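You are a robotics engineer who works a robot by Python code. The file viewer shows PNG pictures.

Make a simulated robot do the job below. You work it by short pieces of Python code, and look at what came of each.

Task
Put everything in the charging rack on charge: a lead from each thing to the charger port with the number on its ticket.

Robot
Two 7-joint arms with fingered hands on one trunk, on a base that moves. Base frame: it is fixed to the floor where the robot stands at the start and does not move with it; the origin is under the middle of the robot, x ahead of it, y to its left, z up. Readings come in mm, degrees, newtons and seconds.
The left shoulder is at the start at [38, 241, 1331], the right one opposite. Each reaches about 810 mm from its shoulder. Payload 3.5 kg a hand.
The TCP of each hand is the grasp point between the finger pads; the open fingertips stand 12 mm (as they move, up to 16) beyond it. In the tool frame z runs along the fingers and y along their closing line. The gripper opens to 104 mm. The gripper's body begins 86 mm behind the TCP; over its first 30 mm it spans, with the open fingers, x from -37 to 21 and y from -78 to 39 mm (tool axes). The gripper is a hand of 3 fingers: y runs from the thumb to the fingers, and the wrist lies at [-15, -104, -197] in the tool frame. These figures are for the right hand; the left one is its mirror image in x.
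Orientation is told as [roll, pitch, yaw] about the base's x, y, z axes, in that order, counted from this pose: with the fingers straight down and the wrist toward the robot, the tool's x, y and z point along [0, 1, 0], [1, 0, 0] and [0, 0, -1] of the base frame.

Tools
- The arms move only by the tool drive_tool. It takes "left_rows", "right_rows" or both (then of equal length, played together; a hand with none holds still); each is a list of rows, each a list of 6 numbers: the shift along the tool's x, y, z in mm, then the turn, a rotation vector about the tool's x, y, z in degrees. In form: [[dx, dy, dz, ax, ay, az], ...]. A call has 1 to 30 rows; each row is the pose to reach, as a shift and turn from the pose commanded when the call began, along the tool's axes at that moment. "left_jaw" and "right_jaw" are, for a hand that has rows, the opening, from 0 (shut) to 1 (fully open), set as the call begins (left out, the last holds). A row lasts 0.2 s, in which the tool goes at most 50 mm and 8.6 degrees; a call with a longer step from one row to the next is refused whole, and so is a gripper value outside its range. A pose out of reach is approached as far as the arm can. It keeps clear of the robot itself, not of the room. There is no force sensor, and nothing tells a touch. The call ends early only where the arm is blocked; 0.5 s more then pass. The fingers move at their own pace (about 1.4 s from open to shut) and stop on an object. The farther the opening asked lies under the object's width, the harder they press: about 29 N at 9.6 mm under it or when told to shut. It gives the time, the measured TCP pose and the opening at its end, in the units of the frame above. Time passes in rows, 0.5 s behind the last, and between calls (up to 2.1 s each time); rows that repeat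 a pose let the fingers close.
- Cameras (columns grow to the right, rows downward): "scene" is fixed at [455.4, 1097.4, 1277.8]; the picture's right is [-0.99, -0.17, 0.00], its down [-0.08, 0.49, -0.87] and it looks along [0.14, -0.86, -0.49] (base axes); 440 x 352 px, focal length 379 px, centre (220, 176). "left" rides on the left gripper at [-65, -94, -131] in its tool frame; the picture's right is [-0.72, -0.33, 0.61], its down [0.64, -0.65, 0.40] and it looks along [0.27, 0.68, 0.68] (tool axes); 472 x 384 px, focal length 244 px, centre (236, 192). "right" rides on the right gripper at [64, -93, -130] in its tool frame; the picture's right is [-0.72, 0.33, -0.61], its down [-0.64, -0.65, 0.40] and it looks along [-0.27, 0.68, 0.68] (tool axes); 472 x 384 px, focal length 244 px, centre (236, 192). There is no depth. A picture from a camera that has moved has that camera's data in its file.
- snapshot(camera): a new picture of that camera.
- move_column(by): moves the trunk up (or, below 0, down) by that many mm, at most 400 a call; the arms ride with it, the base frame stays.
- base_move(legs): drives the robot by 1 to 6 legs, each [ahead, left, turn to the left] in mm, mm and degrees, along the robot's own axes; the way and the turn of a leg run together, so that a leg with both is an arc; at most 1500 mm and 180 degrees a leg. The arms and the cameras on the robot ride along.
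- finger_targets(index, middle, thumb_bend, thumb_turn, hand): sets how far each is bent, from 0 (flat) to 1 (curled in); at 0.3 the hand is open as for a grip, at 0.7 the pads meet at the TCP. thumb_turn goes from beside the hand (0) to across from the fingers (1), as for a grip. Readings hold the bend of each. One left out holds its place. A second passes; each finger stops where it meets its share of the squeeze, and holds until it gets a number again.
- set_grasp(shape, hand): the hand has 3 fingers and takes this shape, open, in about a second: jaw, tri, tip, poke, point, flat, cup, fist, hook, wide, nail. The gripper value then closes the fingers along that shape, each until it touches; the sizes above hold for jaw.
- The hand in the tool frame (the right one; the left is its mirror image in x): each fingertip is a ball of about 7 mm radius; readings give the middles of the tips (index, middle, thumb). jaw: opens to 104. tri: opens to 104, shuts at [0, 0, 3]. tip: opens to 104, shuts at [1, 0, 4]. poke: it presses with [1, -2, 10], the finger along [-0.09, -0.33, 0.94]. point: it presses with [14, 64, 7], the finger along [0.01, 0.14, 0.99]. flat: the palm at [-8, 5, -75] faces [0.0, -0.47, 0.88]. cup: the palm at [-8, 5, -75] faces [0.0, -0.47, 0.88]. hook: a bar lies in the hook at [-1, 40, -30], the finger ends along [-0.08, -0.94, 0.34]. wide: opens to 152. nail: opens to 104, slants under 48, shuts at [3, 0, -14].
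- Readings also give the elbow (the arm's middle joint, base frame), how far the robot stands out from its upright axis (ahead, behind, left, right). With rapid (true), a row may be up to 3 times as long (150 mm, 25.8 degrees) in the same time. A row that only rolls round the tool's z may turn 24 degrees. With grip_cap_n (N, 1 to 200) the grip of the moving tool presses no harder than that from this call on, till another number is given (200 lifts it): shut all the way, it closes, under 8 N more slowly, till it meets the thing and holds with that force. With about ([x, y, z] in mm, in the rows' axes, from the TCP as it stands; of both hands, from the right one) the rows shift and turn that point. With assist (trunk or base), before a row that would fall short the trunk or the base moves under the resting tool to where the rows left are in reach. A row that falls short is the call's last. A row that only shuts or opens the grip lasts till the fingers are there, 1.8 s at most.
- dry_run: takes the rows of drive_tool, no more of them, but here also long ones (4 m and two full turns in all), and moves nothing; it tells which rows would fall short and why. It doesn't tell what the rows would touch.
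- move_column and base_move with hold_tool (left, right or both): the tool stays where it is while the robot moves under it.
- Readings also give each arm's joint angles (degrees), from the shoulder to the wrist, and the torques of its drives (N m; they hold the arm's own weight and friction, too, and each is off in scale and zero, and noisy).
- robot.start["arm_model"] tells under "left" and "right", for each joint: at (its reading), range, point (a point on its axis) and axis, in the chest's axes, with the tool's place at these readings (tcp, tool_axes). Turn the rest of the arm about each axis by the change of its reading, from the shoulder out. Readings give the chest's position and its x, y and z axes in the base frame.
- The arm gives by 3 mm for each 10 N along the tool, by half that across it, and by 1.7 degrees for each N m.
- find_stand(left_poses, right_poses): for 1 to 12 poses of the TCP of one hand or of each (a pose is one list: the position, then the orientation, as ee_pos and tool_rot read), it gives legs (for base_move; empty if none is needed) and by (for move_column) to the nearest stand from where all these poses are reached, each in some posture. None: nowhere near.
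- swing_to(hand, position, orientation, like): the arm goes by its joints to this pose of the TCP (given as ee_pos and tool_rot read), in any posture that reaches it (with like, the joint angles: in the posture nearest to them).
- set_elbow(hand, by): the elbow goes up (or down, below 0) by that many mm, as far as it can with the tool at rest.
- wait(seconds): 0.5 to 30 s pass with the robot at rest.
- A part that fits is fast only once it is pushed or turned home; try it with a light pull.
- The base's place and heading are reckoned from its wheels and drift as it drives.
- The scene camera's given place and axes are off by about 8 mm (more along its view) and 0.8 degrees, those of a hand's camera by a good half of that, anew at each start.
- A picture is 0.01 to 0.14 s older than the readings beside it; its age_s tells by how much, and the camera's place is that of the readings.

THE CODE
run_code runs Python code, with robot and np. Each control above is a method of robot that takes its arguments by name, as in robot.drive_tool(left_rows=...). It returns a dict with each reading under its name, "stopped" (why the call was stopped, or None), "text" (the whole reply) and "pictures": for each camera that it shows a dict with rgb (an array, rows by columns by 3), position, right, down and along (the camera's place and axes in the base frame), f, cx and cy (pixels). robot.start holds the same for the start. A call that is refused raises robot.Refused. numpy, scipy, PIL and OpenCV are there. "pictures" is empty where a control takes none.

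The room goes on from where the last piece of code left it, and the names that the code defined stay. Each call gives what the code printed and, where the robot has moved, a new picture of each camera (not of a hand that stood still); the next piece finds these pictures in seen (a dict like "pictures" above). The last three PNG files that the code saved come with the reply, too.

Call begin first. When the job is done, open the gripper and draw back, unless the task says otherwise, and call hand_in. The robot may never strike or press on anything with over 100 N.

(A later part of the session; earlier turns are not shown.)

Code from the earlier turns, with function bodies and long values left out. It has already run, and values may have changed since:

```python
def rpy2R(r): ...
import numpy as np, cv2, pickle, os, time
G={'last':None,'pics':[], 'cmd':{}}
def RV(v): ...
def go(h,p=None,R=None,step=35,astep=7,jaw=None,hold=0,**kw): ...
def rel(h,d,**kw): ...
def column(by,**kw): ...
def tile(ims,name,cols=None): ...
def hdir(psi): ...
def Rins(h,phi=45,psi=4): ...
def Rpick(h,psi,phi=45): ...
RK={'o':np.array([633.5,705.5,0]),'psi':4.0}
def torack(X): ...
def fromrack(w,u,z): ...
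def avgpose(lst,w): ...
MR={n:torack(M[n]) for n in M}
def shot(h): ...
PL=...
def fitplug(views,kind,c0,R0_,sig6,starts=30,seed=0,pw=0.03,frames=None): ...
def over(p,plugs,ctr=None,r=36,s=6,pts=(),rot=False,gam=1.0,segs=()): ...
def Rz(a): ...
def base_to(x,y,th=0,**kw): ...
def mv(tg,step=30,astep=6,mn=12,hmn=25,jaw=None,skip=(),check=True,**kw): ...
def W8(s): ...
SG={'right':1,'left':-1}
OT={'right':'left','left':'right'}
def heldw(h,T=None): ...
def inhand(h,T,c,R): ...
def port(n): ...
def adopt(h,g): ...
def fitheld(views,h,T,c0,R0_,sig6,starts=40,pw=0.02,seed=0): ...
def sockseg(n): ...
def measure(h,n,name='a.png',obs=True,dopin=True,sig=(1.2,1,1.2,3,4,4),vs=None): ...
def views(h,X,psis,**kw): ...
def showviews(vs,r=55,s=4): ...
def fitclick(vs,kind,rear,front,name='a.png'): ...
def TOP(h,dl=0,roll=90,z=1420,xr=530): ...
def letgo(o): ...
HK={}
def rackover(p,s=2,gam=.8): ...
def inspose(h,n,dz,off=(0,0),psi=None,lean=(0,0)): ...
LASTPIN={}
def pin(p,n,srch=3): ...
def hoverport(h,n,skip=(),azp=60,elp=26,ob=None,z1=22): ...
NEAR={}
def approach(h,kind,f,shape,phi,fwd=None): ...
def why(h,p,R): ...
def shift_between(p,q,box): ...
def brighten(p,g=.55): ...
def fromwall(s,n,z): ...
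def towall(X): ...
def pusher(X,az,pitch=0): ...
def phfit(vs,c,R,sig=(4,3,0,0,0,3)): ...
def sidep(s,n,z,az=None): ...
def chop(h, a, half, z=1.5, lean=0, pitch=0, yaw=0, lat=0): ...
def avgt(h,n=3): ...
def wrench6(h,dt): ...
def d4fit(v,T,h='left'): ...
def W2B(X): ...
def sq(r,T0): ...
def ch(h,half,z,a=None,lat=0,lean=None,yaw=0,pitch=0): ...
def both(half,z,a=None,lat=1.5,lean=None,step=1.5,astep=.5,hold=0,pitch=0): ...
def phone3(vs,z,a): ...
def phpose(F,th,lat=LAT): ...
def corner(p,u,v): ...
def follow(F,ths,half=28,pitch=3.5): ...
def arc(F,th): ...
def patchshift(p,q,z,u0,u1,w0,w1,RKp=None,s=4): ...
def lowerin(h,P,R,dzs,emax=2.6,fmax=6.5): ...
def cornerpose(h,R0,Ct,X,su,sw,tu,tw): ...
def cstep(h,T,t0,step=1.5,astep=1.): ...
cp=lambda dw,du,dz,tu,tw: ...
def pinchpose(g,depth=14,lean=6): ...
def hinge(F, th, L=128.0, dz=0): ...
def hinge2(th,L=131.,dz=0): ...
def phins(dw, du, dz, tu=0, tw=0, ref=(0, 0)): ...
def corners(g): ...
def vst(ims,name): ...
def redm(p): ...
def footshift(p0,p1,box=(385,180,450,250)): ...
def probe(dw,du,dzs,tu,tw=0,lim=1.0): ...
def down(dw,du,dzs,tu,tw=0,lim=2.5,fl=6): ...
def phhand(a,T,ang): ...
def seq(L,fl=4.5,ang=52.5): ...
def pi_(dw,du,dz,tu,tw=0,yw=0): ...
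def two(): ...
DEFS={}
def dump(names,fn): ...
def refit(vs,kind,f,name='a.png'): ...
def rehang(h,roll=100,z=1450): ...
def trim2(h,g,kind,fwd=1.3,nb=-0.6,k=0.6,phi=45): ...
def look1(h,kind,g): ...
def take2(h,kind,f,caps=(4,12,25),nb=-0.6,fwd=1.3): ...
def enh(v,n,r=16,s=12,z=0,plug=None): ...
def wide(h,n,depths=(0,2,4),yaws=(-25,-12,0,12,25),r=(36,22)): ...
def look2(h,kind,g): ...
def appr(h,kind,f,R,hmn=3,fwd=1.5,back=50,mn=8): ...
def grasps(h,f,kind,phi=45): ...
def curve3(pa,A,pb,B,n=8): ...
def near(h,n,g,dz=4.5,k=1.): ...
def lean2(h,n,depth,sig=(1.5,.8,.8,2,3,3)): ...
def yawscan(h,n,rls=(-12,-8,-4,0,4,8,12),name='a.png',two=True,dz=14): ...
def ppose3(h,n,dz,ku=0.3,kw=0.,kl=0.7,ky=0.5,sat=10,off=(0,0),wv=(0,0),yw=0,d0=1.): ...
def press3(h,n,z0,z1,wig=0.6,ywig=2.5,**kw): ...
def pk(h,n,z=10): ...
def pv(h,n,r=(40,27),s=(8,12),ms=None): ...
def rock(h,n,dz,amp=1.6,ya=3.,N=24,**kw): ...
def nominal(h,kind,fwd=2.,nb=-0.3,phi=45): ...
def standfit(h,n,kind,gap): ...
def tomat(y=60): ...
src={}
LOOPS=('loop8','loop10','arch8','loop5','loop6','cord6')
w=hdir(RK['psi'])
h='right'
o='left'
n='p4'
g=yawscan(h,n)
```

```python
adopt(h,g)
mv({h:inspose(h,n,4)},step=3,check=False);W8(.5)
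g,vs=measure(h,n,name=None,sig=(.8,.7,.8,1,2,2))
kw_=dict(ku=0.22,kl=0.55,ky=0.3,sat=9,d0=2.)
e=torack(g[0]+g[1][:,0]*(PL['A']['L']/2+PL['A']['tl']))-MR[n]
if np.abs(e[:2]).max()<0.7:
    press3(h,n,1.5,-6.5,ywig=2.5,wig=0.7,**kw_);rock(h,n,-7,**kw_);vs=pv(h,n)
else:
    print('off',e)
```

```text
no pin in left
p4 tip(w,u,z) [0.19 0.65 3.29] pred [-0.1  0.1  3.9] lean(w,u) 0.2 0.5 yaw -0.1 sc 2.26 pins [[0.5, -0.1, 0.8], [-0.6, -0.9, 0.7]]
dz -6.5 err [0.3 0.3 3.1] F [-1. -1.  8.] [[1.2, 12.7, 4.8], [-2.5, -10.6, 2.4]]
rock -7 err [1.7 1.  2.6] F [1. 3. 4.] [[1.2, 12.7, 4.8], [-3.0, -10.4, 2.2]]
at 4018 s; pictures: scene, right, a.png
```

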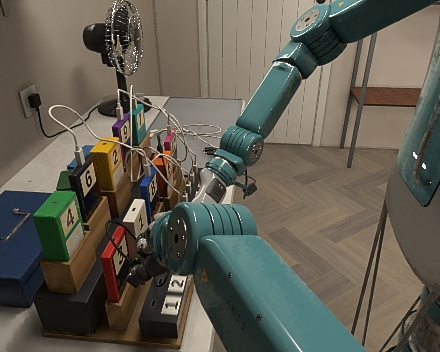

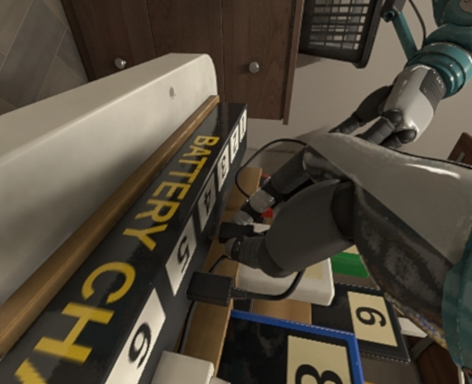

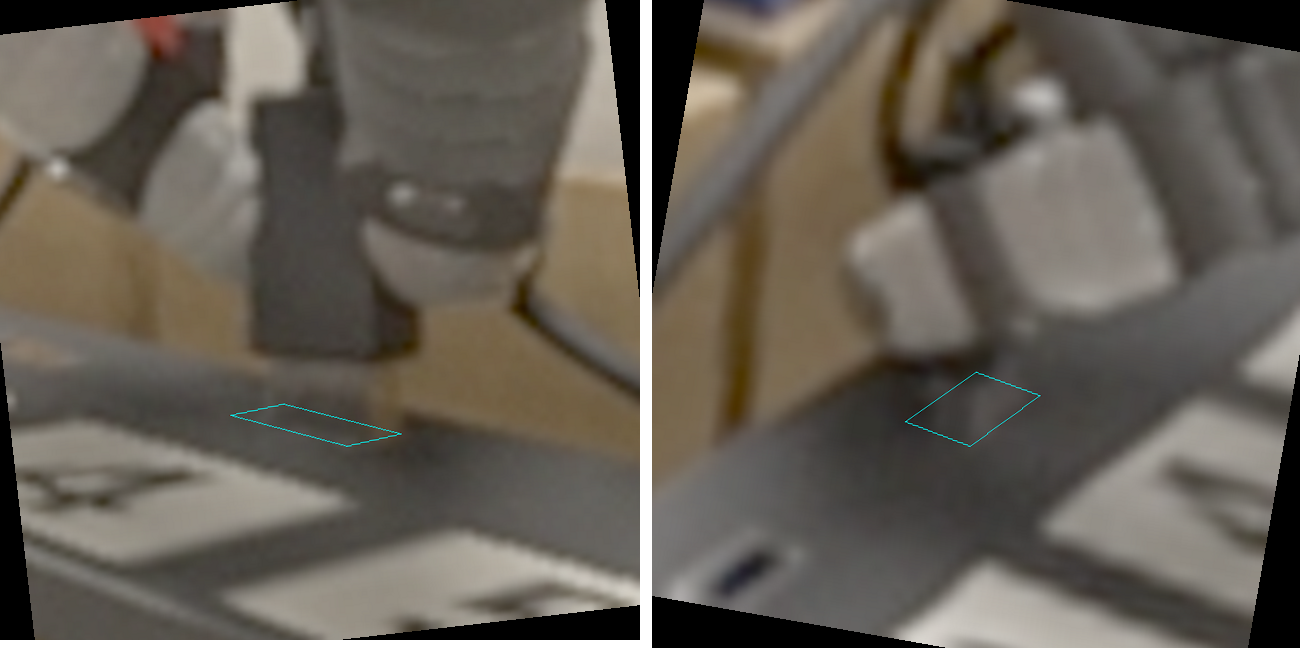

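```python
go(h,*inspose(h,n,3),step=1.5);G['contact'][h]=False;W8(.5)
g=yawscan(h,n,rls=(-24,-18,-12,-6,0,6,12,18,24))
```

```text
no pin in left
-24 [1.6 0.  4.3] lean 2.0 0.6 yaw 23.2 2.26
-18 [1.1 0.4 4.4] lean 1.4 1.2 yaw 17.6 2.24
-12 [0.8 0.7 4.3] lean 0.9 1.9 yaw 11.8 2.23
-6 [0.7 0.8 4.3] lean 0.9 2.5 yaw 5.9 2.23
0 [0.5 1.2 4.4] lean 1.3 3.4 yaw -0.1 2.14
6 [0.1 1.  4.5] lean 1.2 4.0 yaw -6.1 1.98
12 [-0.2  0.4  4.5] lean 0.1 4.3 yaw -11.9 1.83
18 [-0.7  0.4  4.6] lean -1.5 3.8 yaw -17.6 1.72
24 [-1.3  0.5  4.9] lean -2.5 3.8 yaw -23.2 1.54
=> tip [1.2 0.4 4.3] yaw 16.4 [[1.2, 12.7, 4.8], [-1.9, -9.3, 1.7]] [[0.3, 0.4, 1.5], [-0.6, -0.9, 0.7]]
at 4021 s; pictures: scene, right, a.png
```

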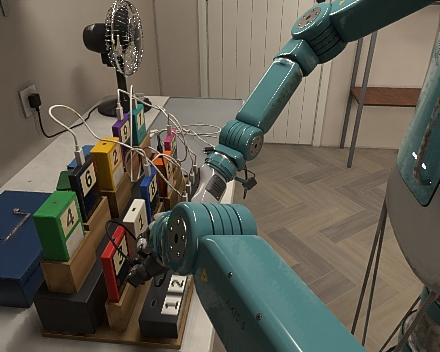

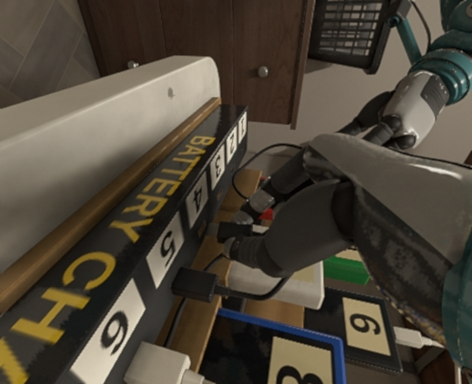

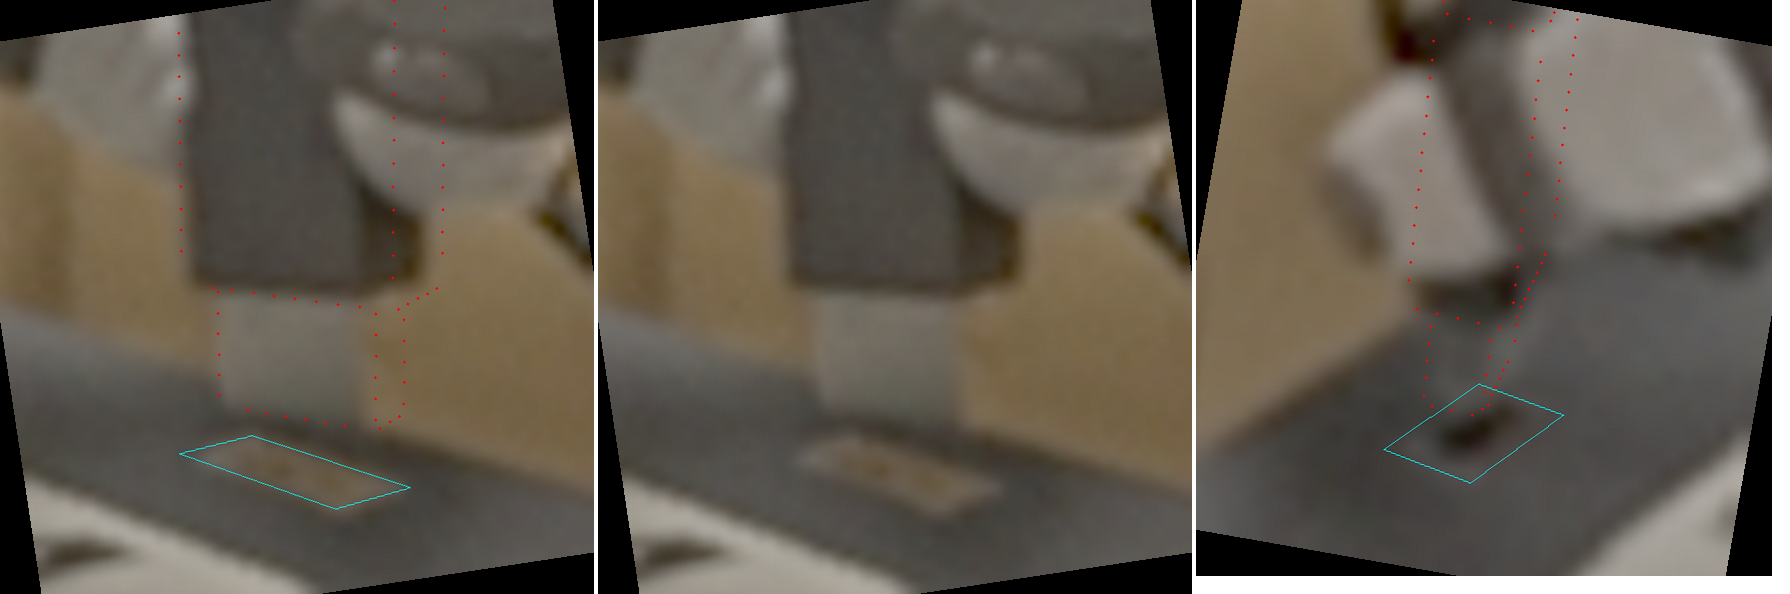

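```python
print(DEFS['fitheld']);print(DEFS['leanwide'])
vs=[pin(shot(q),n) for q in (h,o)];T=vs[0]['T'];sh=vs[0].get('pinshift',np.zeros(3));T=(T[0]+sh,T[1]);k,c,R=heldw(h,T);Lc=PL[k]['L']/2+PL[k]['tl'];res=[]
for lu in (0,5,10):
  for lw in (-16,-8,0,8):
    R1=RV(-lw*hdir(RK['psi']+90)-lu*hdir(RK['psi']))@R
    g=fitheld(vs,h,T,c,R1,(1.2,1.2,1.2,5,3,3),10);Rr=Rz(-RK['psi'])@g[1];a=Rr[:,0];wd=Rr[:,1]*np.sign(Rr[1,1]);res.append(g)
    print(lu,lw,(torack(g[0]+Lc*g[1][:,0])-MR[n]).round(1),'lean %.1f %.1f yaw %.1f'%(np.degrees(a[0]),-np.degrees(a[1]),np.degrees(-wd[0])),g[2])
g=max(res,key=lambda t:t[2]);X=(port(n)+g[0])/2
tile([over(vs[0],[(k,g[0],g[1])],X,r=32,s=9,rot=True,gam=.4,segs=sockseg(n)),over(vs[0],[],X,r=32,s=9,rot=True,gam=.4),over(vs[1],[(k,g[0],g[1])],X,r=22,s=13,rot=True,gam=.4,segs=sockseg(n))],'a.png')
```

```text
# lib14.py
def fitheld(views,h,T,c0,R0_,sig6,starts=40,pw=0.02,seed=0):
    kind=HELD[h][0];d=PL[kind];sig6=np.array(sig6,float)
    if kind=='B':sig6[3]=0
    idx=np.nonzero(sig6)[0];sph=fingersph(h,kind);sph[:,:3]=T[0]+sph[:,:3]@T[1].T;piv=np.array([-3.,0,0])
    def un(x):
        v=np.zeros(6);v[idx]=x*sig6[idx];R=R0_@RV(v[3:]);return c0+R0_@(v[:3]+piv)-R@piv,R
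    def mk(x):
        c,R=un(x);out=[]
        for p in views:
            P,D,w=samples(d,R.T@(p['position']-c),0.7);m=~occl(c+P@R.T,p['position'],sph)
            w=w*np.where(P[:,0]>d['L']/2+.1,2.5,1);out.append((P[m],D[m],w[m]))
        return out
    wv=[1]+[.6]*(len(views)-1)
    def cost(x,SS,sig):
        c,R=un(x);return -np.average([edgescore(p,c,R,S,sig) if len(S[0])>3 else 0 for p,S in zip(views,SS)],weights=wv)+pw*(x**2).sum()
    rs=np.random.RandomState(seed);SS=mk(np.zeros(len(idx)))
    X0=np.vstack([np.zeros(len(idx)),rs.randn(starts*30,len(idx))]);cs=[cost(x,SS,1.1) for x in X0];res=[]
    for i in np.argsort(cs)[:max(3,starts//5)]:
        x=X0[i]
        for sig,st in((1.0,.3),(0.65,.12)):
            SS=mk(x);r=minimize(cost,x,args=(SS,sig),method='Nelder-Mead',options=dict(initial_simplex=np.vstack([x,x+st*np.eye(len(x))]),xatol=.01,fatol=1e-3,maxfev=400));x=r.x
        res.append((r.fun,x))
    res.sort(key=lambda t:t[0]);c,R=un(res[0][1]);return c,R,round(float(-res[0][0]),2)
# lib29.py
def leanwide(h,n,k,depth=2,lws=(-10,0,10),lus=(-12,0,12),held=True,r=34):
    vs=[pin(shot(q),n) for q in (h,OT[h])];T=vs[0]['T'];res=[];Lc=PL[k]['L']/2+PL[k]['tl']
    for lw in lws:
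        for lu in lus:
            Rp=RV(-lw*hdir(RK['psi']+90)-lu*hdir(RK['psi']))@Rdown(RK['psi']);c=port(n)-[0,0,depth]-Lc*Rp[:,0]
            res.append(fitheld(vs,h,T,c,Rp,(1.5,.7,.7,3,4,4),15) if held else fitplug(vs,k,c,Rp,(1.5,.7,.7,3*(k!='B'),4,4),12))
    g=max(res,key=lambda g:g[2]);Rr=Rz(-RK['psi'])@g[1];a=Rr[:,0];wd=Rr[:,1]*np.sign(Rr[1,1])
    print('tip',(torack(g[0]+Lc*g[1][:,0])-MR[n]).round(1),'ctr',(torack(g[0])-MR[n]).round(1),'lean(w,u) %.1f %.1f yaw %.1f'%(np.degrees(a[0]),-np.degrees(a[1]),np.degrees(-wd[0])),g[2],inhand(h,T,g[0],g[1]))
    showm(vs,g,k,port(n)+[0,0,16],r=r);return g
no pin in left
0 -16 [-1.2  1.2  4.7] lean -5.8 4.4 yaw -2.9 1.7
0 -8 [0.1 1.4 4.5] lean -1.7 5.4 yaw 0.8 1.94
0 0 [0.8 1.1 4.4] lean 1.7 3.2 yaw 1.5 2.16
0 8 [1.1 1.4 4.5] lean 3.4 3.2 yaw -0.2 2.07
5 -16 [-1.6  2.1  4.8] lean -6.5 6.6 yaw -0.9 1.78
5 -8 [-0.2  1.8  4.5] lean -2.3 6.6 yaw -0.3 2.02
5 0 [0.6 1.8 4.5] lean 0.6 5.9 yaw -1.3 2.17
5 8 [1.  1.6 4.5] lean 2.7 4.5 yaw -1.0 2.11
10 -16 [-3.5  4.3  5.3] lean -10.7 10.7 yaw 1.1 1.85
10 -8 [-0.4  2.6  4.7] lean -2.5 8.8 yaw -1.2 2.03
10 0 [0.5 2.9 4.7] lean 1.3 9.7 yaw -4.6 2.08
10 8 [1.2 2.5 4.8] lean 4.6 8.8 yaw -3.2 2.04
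at 4021 s; pictures: a.png
```

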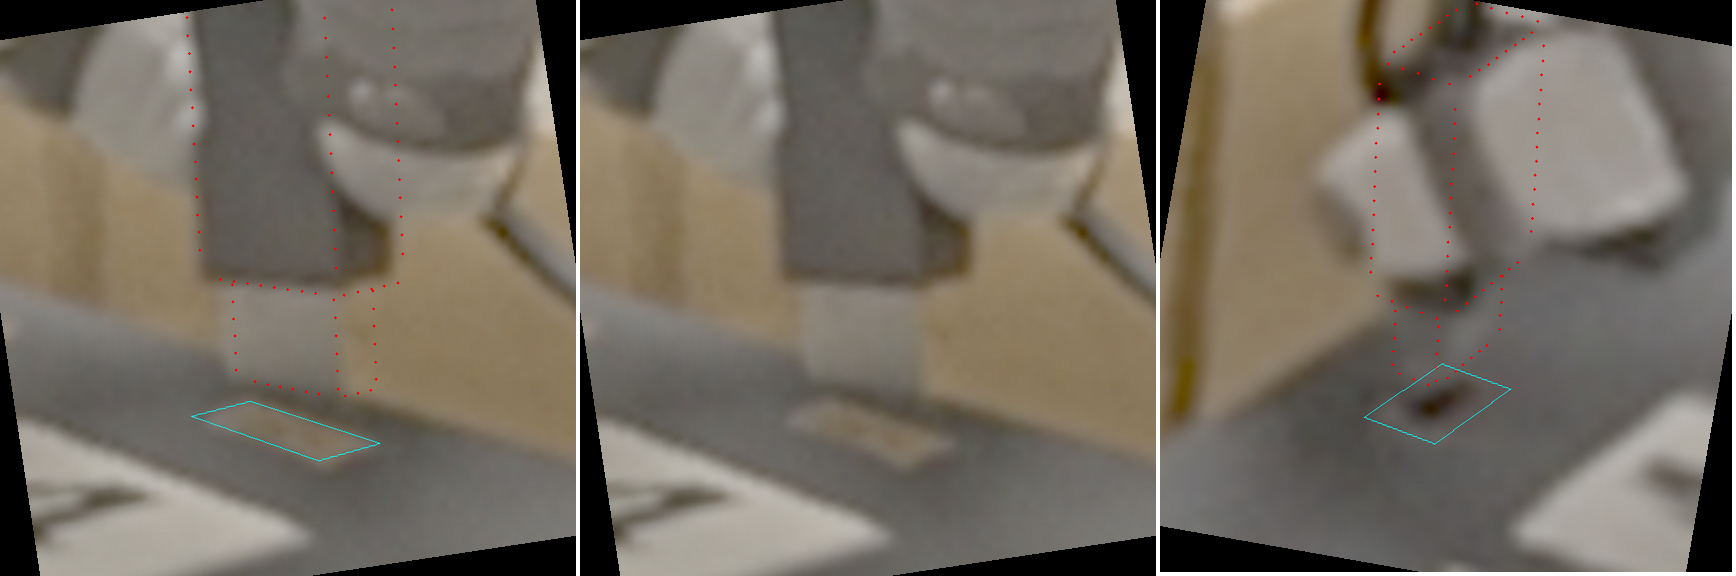

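```python
PLA0=dict(PL['A'])
best=[]
for (W_,T_,L_) in ((15.2,7.0,24.0),(14.6,6.6,23.6)):
  PL['A']=dict(PLA0,W=W_,T=T_,L=L_,tl=9.0+(24.7-L_)/2)
  for lu in (0,6,12):
    for rl in (-14,-7,0):
      R1=RV(-lu*hdir(RK['psi']))@R@RV([rl,0,0])
      g=fitheld(vs,h,T,c,R1,(1.2,1.2,1.2,2,4,2),8);Rr=Rz(-RK['psi'])@g[1];a=Rr[:,0];wd=Rr[:,1]*np.sign(Rr[1,1]);best.append((g,dict(PL['A'])))
      print(W_,lu,rl,(torack(g[0]+Lc*g[1][:,0])-MR[n]).round(1),'lean %.1f %.1f yaw %.1f'%(np.degrees(a[0]),-np.degrees(a[1]),np.degrees(-wd[0])),g[2])
g,d_=max(best,key=lambda t:t[0][2]);PL['A']=d_;X=(port(n)+g[0])/2
tile([over(vs[0],[(k,g[0],g[1])],X,r=32,s=9,rot=True,gam=.4,segs=sockseg(n)),over(vs[0],[],X,r=32,s=9,rot=True,gam=.4),over(vs[1],[(k,g[0],g[1])],X,r=22,s=13,rot=True,gam=.4,segs=sockseg(n))],'a.png')
PL['A']=dict(PLA0)
```

```text
15.2 0 -14 [0.9 0.5 4.3] lean 1.8 1.7 yaw 13.0 2.22
15.2 0 -7 [0.8 0.5 4.3] lean 1.9 1.9 yaw 6.7 2.23
15.2 0 0 [0.6 0.8 4.4] lean 2.3 2.5 yaw 1.3 2.13
15.2 6 -14 [0.4 1.3 4.3] lean 0.2 4.4 yaw 13.0 2.25
15.2 6 -7 [0.6 1.3 4.3] lean 0.5 5.1 yaw 6.3 2.28
15.2 6 0 [0.4 1.5 4.4] lean 0.8 5.9 yaw 0.6 2.2
15.2 12 -14 [0.4 2.  4.4] lean -0.5 6.9 yaw 12.6 2.07
15.2 12 -7 [0.3 2.1 4.4] lean -0.7 7.6 yaw 5.9 2.11
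15.2 12 0 [0.5 2.6 4.4] lean 1.9 10.2 yaw -0.9 2.01
14.6 0 -14 [0.9 0.3 4.1] lean 2.0 2.0 yaw 13.1 2.18
14.6 0 -7 [0.8 0.5 4.2] lean 1.8 2.6 yaw 7.3 2.2
14.6 0 0 [0.5 0.6 4.3] lean 1.9 2.8 yaw 1.3 2.05
14.6 6 -14 [0.4 1.1 4.2] lean 0.1 4.9 yaw 12.9 2.24
14.6 6 -7 [0.6 1.2 4.2] lean 0.7 5.3 yaw 7.0 2.26
14.6 6 0 [0.3 1.6 4.4] lean 1.0 6.2 yaw 1.4 2.08
14.6 12 -14 [0.3 1.7 4.3] lean -0.2 6.9 yaw 12.3 2.05
14.6 12 -7 [0.3 1.8 4.3] lean 0.0 7.6 yaw 5.9 2.06
14.6 12 0 [0.3 2.4 4.5] lean 1.5 9.9 yaw -0.2 1.98
at 4021 s; pictures: a.png
```

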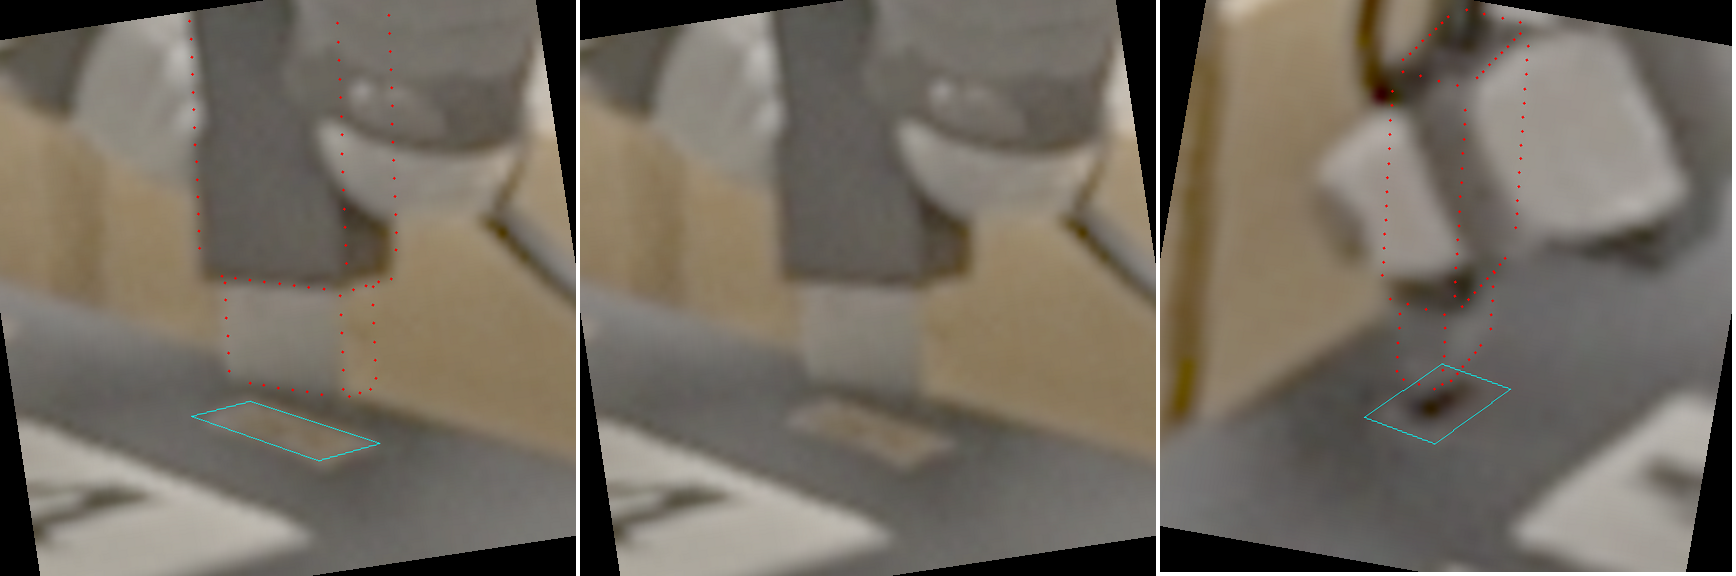

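```python
PLK=dict(PLA0,W=15.3,T=7.1,L=24.1,tl=9.3);PL['A']=dict(PLK)
g=avgpose([(b[0][0],b[0][1]) for b in best[:9]],(lambda s:s/s.sum())(np.exp(np.array([b[0][2] for b in best[:9]])/0.03-76)))
adopt(h,(g[0],g[1]))
mv({h:inspose(h,n,4)},step=3,check=False);W8(.5)
g=yawscan(h,n)
```

```text
no pin in left
-12 [ 0.7 -0.7  3.6] lean -0.3 -0.6 yaw 12.1 2.24
-8 [-0.3  0.1  3.8] lean -1.8 0.8 yaw 8.1 2.23
-4 [-0.6  0.2  3.9] lean -1.1 0.3 yaw 4.1 2.31
0 [-0.4  0.1  3.8] lean -0.8 0.5 yaw 0.1 2.34
4 [-0.5  0.3  3.9] lean -0.5 0.7 yaw -3.8 2.35
8 [-0.5  0.5  3.9] lean -0.1 1.5 yaw -7.8 2.32
12 [-0.3  0.8  3.9] lean 0.7 2.6 yaw -11.8 2.25
=> tip [-0.4  0.2  3.9] yaw -2.0 [[1.2, 12.7, 4.8], [-1.9, -9.3, 1.7]] [[-0.1, 0.4, 1.0], [-0.6, -0.9, 0.7]]
at 4022 s; pictures: scene, right, a.png
```

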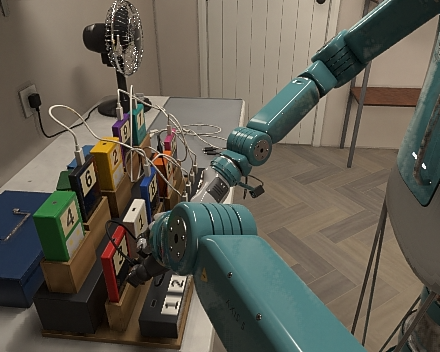

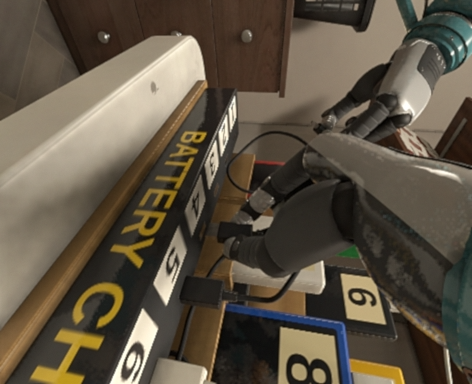

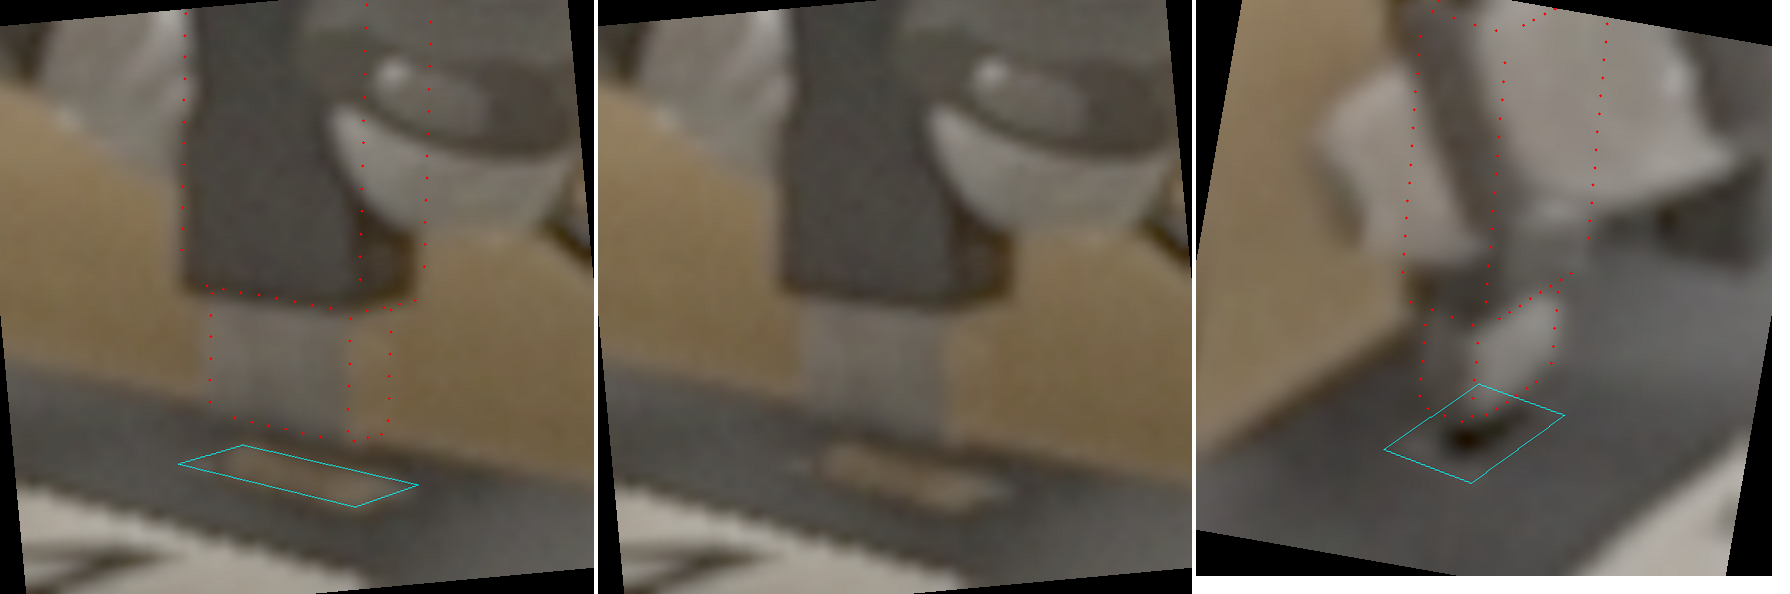

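```python
adopt(h,g)
kw0=dict(ku=0.1,kl=0.2,ky=0.0,sat=9,d0=2.)
press3(h,n,1.5,-2.4,ywig=3,wig=0.9,**kw0);rock(h,n,-2.8,amp=1.3,ya=4,N=16,**kw0);vs=pv(h,n,r=(30,20),s=(10,15))
```

```text
dz -2.4 err [-0.3 -0.7  0.8] F [-2. -2.  4.] [[1.2, 12.7, 4.8], [-3.4, -9.9, 1.8]]
rock -2.8 err [-1.   0.8  0.5] F [-6. -4.  6.] [[1.6, 10.4, 3.7], [-5.9, -9.4, 1.5]]
at 4029 s; pictures: scene, right, a.png
```

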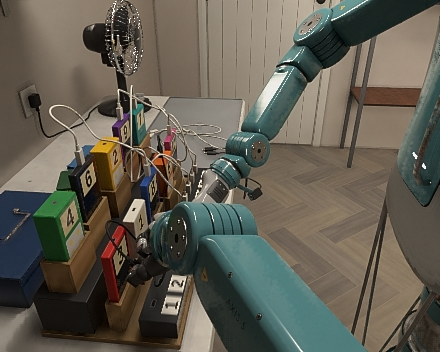

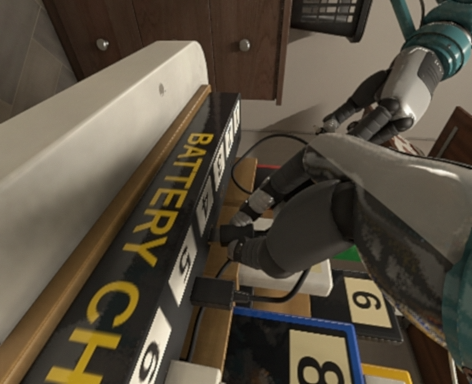

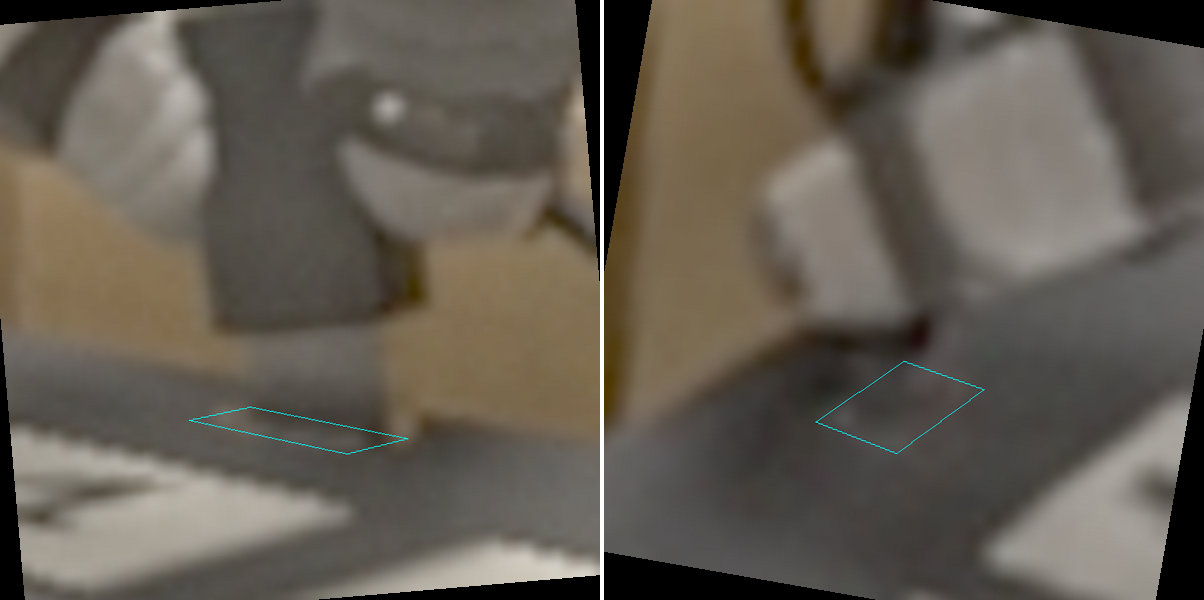

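```python
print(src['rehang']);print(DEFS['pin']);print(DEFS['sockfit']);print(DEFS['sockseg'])
vfail=vs
rel(h,[0,0,6],step=2);G['contact'][h]=False
vs=pk(h,n);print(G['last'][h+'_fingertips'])
tile([over(v,[],port(n)+[0,0,10],r=r_,s=s_,rot=True,gam=.5,segs=sockseg(n)) for v,r_,s_ in zip(vs,(30,20),(10,15))],'a.png')
```

```text
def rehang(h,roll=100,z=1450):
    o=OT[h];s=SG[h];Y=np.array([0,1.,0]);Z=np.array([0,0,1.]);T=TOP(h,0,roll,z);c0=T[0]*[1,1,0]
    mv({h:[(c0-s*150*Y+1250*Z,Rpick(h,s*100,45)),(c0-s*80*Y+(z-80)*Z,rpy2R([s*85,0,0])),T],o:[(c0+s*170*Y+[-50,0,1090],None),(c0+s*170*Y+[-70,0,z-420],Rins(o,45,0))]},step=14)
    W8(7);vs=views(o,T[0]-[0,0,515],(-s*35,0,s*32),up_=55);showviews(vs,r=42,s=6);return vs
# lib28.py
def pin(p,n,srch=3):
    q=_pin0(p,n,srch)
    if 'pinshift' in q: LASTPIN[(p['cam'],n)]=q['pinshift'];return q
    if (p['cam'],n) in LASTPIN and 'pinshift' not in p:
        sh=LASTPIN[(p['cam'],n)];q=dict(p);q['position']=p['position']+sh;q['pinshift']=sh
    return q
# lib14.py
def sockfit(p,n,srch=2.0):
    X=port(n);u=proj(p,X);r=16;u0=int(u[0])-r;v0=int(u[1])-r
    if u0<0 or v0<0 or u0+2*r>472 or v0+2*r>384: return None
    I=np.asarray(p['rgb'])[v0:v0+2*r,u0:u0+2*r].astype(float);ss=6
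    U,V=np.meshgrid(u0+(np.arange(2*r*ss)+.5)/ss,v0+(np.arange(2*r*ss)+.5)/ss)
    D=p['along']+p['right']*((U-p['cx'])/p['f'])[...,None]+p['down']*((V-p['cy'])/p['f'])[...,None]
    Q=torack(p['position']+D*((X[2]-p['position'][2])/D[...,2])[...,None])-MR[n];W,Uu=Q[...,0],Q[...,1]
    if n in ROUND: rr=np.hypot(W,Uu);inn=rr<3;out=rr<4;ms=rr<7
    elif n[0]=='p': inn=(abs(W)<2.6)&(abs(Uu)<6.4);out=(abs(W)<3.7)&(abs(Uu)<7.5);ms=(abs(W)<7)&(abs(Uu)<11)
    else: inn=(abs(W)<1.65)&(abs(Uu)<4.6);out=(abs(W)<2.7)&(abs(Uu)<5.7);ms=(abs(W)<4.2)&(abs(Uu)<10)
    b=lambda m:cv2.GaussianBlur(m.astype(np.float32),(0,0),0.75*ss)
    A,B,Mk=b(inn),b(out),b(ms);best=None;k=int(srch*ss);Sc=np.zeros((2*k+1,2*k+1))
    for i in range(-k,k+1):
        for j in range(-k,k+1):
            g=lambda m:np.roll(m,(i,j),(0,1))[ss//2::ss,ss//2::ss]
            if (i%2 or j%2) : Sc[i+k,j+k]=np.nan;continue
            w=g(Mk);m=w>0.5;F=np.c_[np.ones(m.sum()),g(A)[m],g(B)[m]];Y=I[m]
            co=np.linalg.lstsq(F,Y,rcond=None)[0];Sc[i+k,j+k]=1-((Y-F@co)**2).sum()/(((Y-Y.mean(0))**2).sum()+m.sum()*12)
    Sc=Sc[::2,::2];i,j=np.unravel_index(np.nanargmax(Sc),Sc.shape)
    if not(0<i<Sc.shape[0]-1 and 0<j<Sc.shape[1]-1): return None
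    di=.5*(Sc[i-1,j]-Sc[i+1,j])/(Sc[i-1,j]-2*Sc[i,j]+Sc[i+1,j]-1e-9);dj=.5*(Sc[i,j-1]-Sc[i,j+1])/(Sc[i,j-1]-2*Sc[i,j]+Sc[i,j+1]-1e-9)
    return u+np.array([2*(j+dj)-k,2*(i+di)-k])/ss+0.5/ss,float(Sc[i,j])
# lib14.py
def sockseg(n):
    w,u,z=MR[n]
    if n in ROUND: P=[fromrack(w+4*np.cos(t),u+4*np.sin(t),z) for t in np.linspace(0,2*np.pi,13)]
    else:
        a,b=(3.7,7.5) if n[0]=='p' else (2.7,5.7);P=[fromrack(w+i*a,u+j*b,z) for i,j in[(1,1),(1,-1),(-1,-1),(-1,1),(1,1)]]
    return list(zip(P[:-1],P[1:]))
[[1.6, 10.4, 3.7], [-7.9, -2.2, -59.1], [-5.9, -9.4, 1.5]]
at 4030 s; pictures: scene, right, a.png
```

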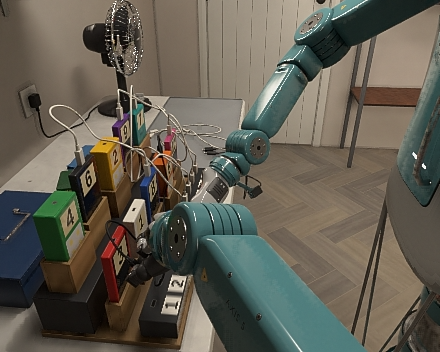

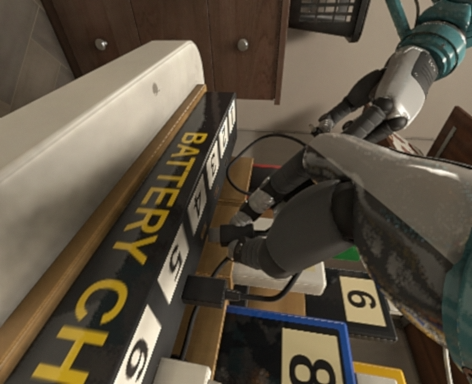

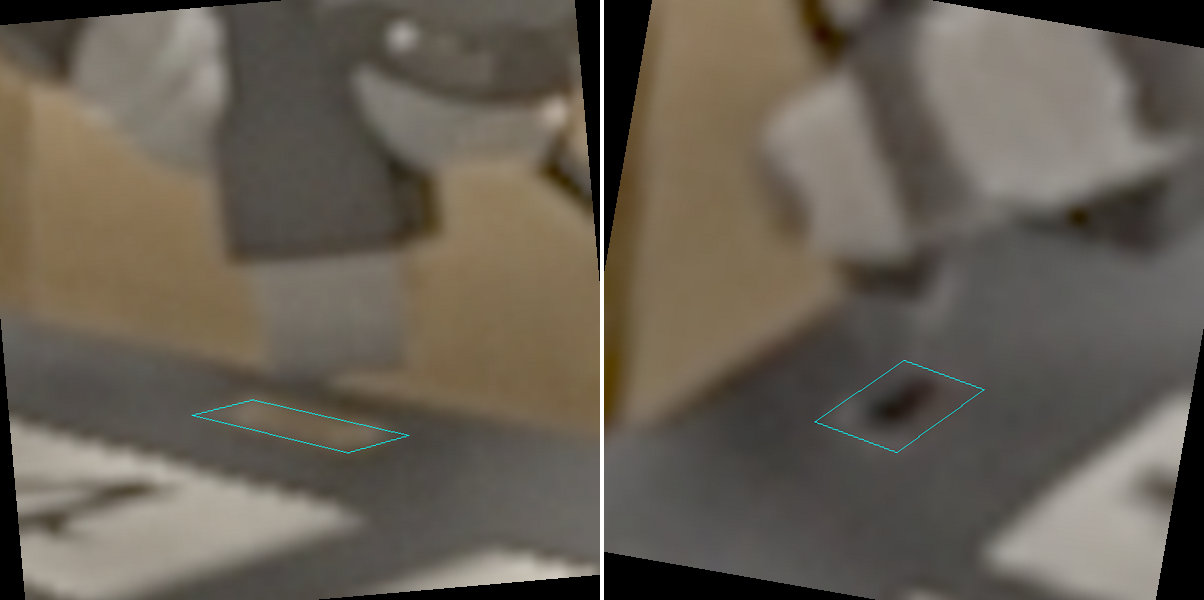

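```python
pr0=G['cmd']['right'][0];pl0=G['cmd']['left'][0]
mv({'right':[(pr0+[0,0,25]-10*w,None),(pr0-70*w+[0,0,80],None),(fromrack(-80,230,1020),Rins('right',45,4))],'left':[(pl0+[0,0,20],None),(pl0-25*w+[0,0,80],None),(fromrack(-45,-10,1060),Rins('left',45,4))]},step=14,mn=0,skip=LOOPS)
base_to(55,600)
print(G['last']['right_fingertips'],G['last']['left_fingertips'])
a_=shot('left');b_=shot('right');tile([rackover(a_),rackover(b_)],'a.png')
```

```text
[[1.6, 10.4, 3.7], [-7.9, -2.2, -59.1], [-5.9, -9.4, 1.5]] [[-4.4, 8.2, -14.6], [9.2, -3.8, -57.6], [-4.4, -11.7, -15.0]]
at 4036 s; pictures: scene, right, left, a.png
```

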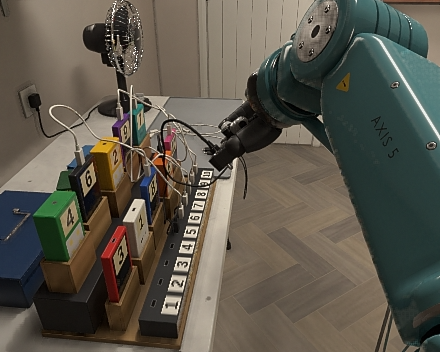

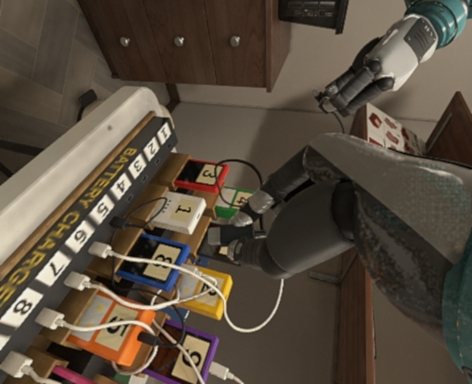

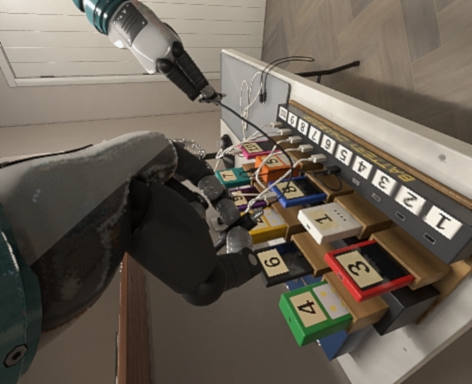

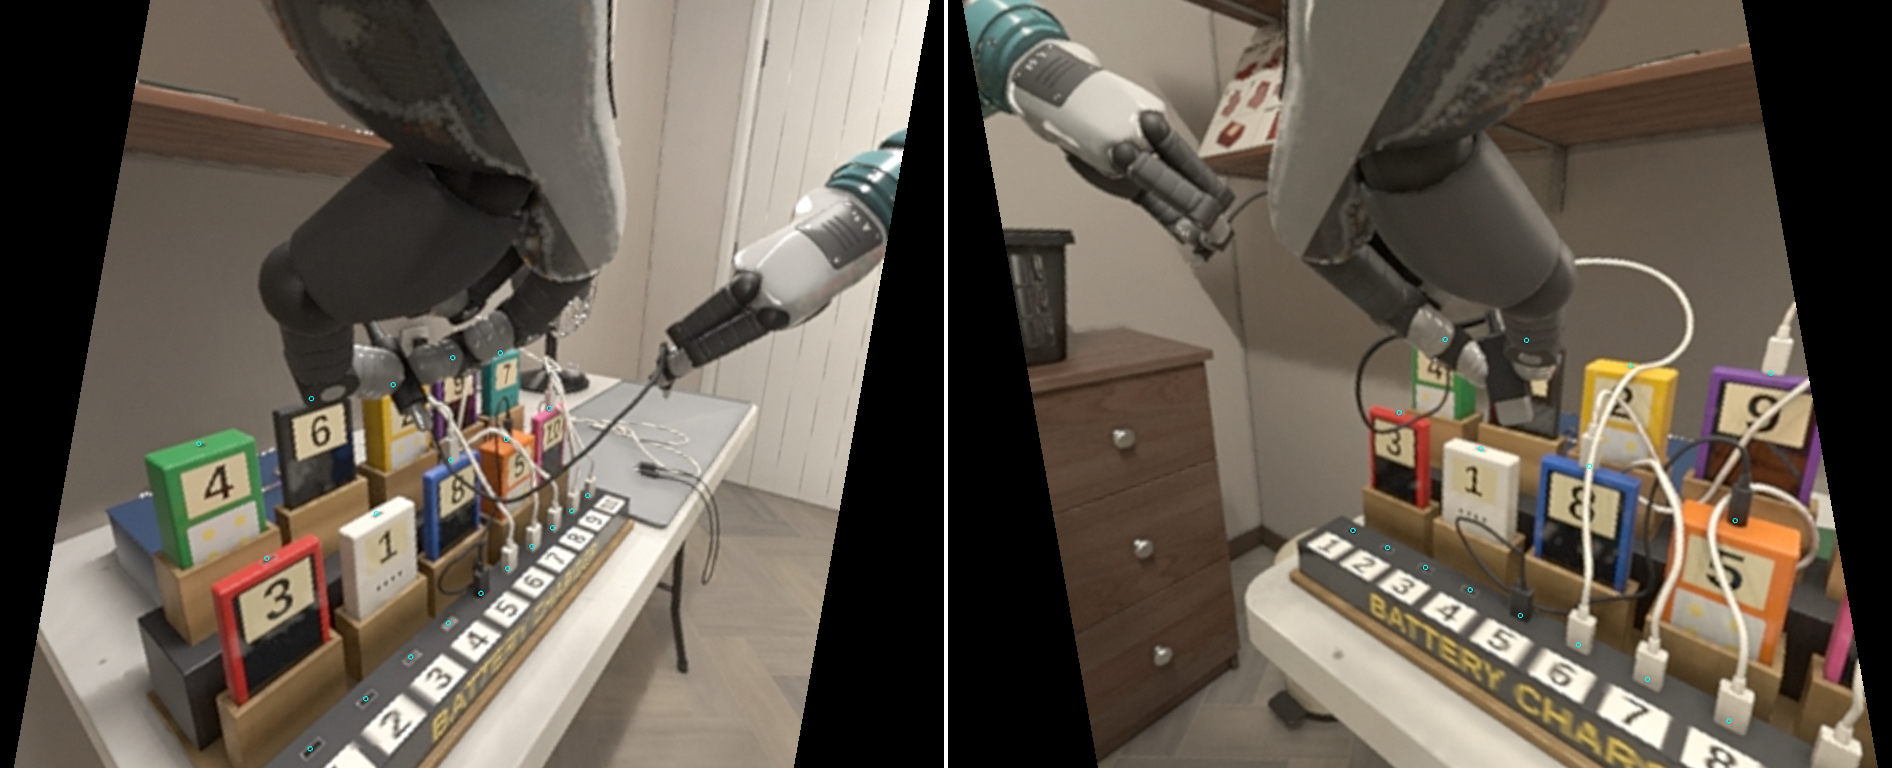

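```python
def redangle2(top,roll=90,z=1490):
    h_=top;o_=OT[top];s=SG[h_];Y=np.array([0,1.,0]);Z=np.array([0,0,1.]);T=TOP(h_,0,roll,z);c0=T[0]*[1,1,0]
    mv({h_:[(c0-s*150*Y+1150*Z,Rpick(h_,s*150,45)),(c0-s*150*Y+1260*Z,Rpick(h_,s*100,45)),(c0-s*80*Y+(z-90)*Z,rpy2R([s*85,0,0])),T],
        o_:[(c0+s*150*Y+[-40,0,1040],None),(c0+s*130*Y+[-30,0,1030],None),(c0+s*70*Y+[-20,0,z-480],Rins(o_,30,0)),(c0+s*15*Y+[-10,0,z-505],Rins(o_,15,0))]},step=18,skip=LOOPS)
    letgo(o_);W8(5);so=SG[o_]
    vs=views(o_,T[0]-[0,0,517],(so*35,0,-so*30),up_=55);showviews(vs,r=45,s=5);return vs
vs=redangle2('left');print(G['last']['left_fingertips'])
```

```text
[[-4.6, 8.4, -13.9], [9.2, -3.8, -57.6], [-4.1, -11.0, -14.7]]
at 4067 s; pictures: scene, right, left, a.png
```

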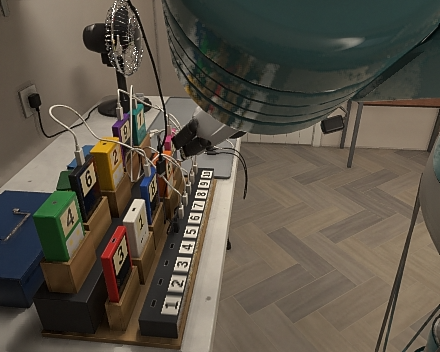

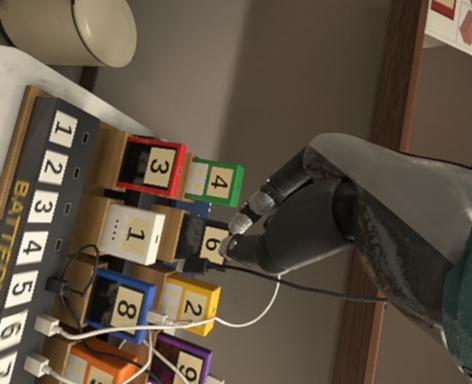

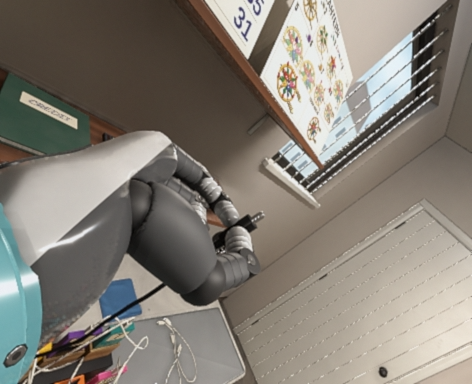

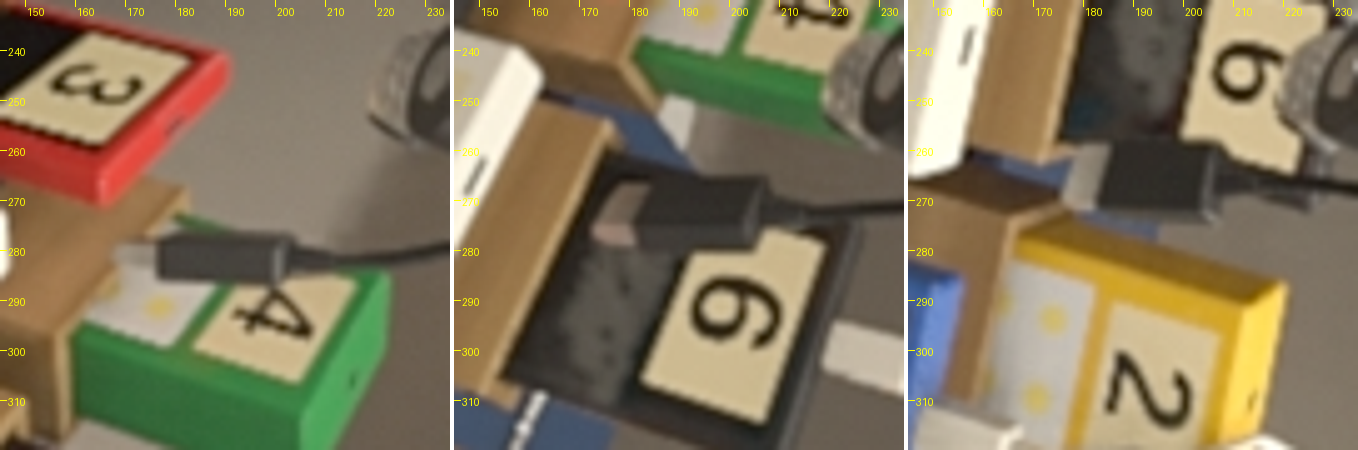

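```python
f=fitclick(vs,'A',[(201.5,281.5),(206,272),(207,266)],[(176.5,281),(182,273),(183,265)])
print(torack(f[0]))
L=grasps('right',f,'A')
```

```text
A L 27.0 [0.74, 0.28, 0.61] [0.21, 0.64, 0.78] c [602.41 637.62 975.13] axis [ 0.15 -0.2  -0.97] az -17 [2.9, 2.92, 2.53, 1.95, 2.26, 2.44] 2.96
[  0.45 116.63 973.99]
1 [ -33.   -8. -108.] z [-0.56  0.06 -0.83] ik 111.0 -2 clr (7.7, 'd6plug', 9) hh 288
-1 [-57.   8.  72.] z [ 0.77 -0.34 -0.54] ik 0.3 35 clr (64.9, 'front', 11) hh 318
at 4067 s; pictures: a.png
```

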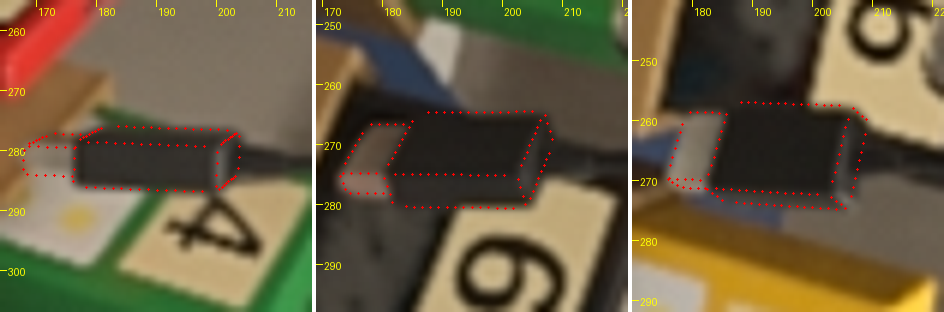

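```python
z0_=G['meas']['left'][0].copy();column(100);W8(2);d_=G['meas']['left'][0]-z0_;print(d_)
f=(f[0]+d_,f[1],f[2]);o_='right';HK[o_]='A';NEAR[o_]=L[1]
g,I=approach(o_,'A',f,'tip',45);trim2(o_,g,'A',1.5,-0.3);g,I1=look1(o_,'A',g);trim2(o_,g,'A',1.5,-0.3,k=.5)
W8(1);a=shot(o_);g=fitplug([a],'A',g[0],g[1],[1.2,1.2,1.0,3,2,2],20);print('seen',inhand(o_,a['T'],g[0],g[1]),g[2])
tile([I,I1,over(a,[('A',g[0],g[1])],r=28,s=9,gam=.6)],'a.png')
```

```text
[0. 0. 0.]
pred {'fwd': 2.3, 'y': -0.4, 'n': 0.5, 'phi': 44.8, 'skew': 0.0, 'roll': -0.1} 
seen {'fwd': 5.8, 'y': -2.6, 'n': 0.9, 'phi': 45.0, 'skew': 0.4, 'roll': 5.0} 2.27
seen {'fwd': 3.8, 'y': -2.7, 'n': -0.6, 'phi': 45.0, 'skew': 1.5, 'roll': -1.1} 2.39
seen {'fwd': 3.1, 'y': -2.2, 'n': -0.9, 'phi': 44.4, 'skew': 2.3, 'roll': -2.9} 2.64
at 4080 s; pictures: scene, right, left, a.png
```

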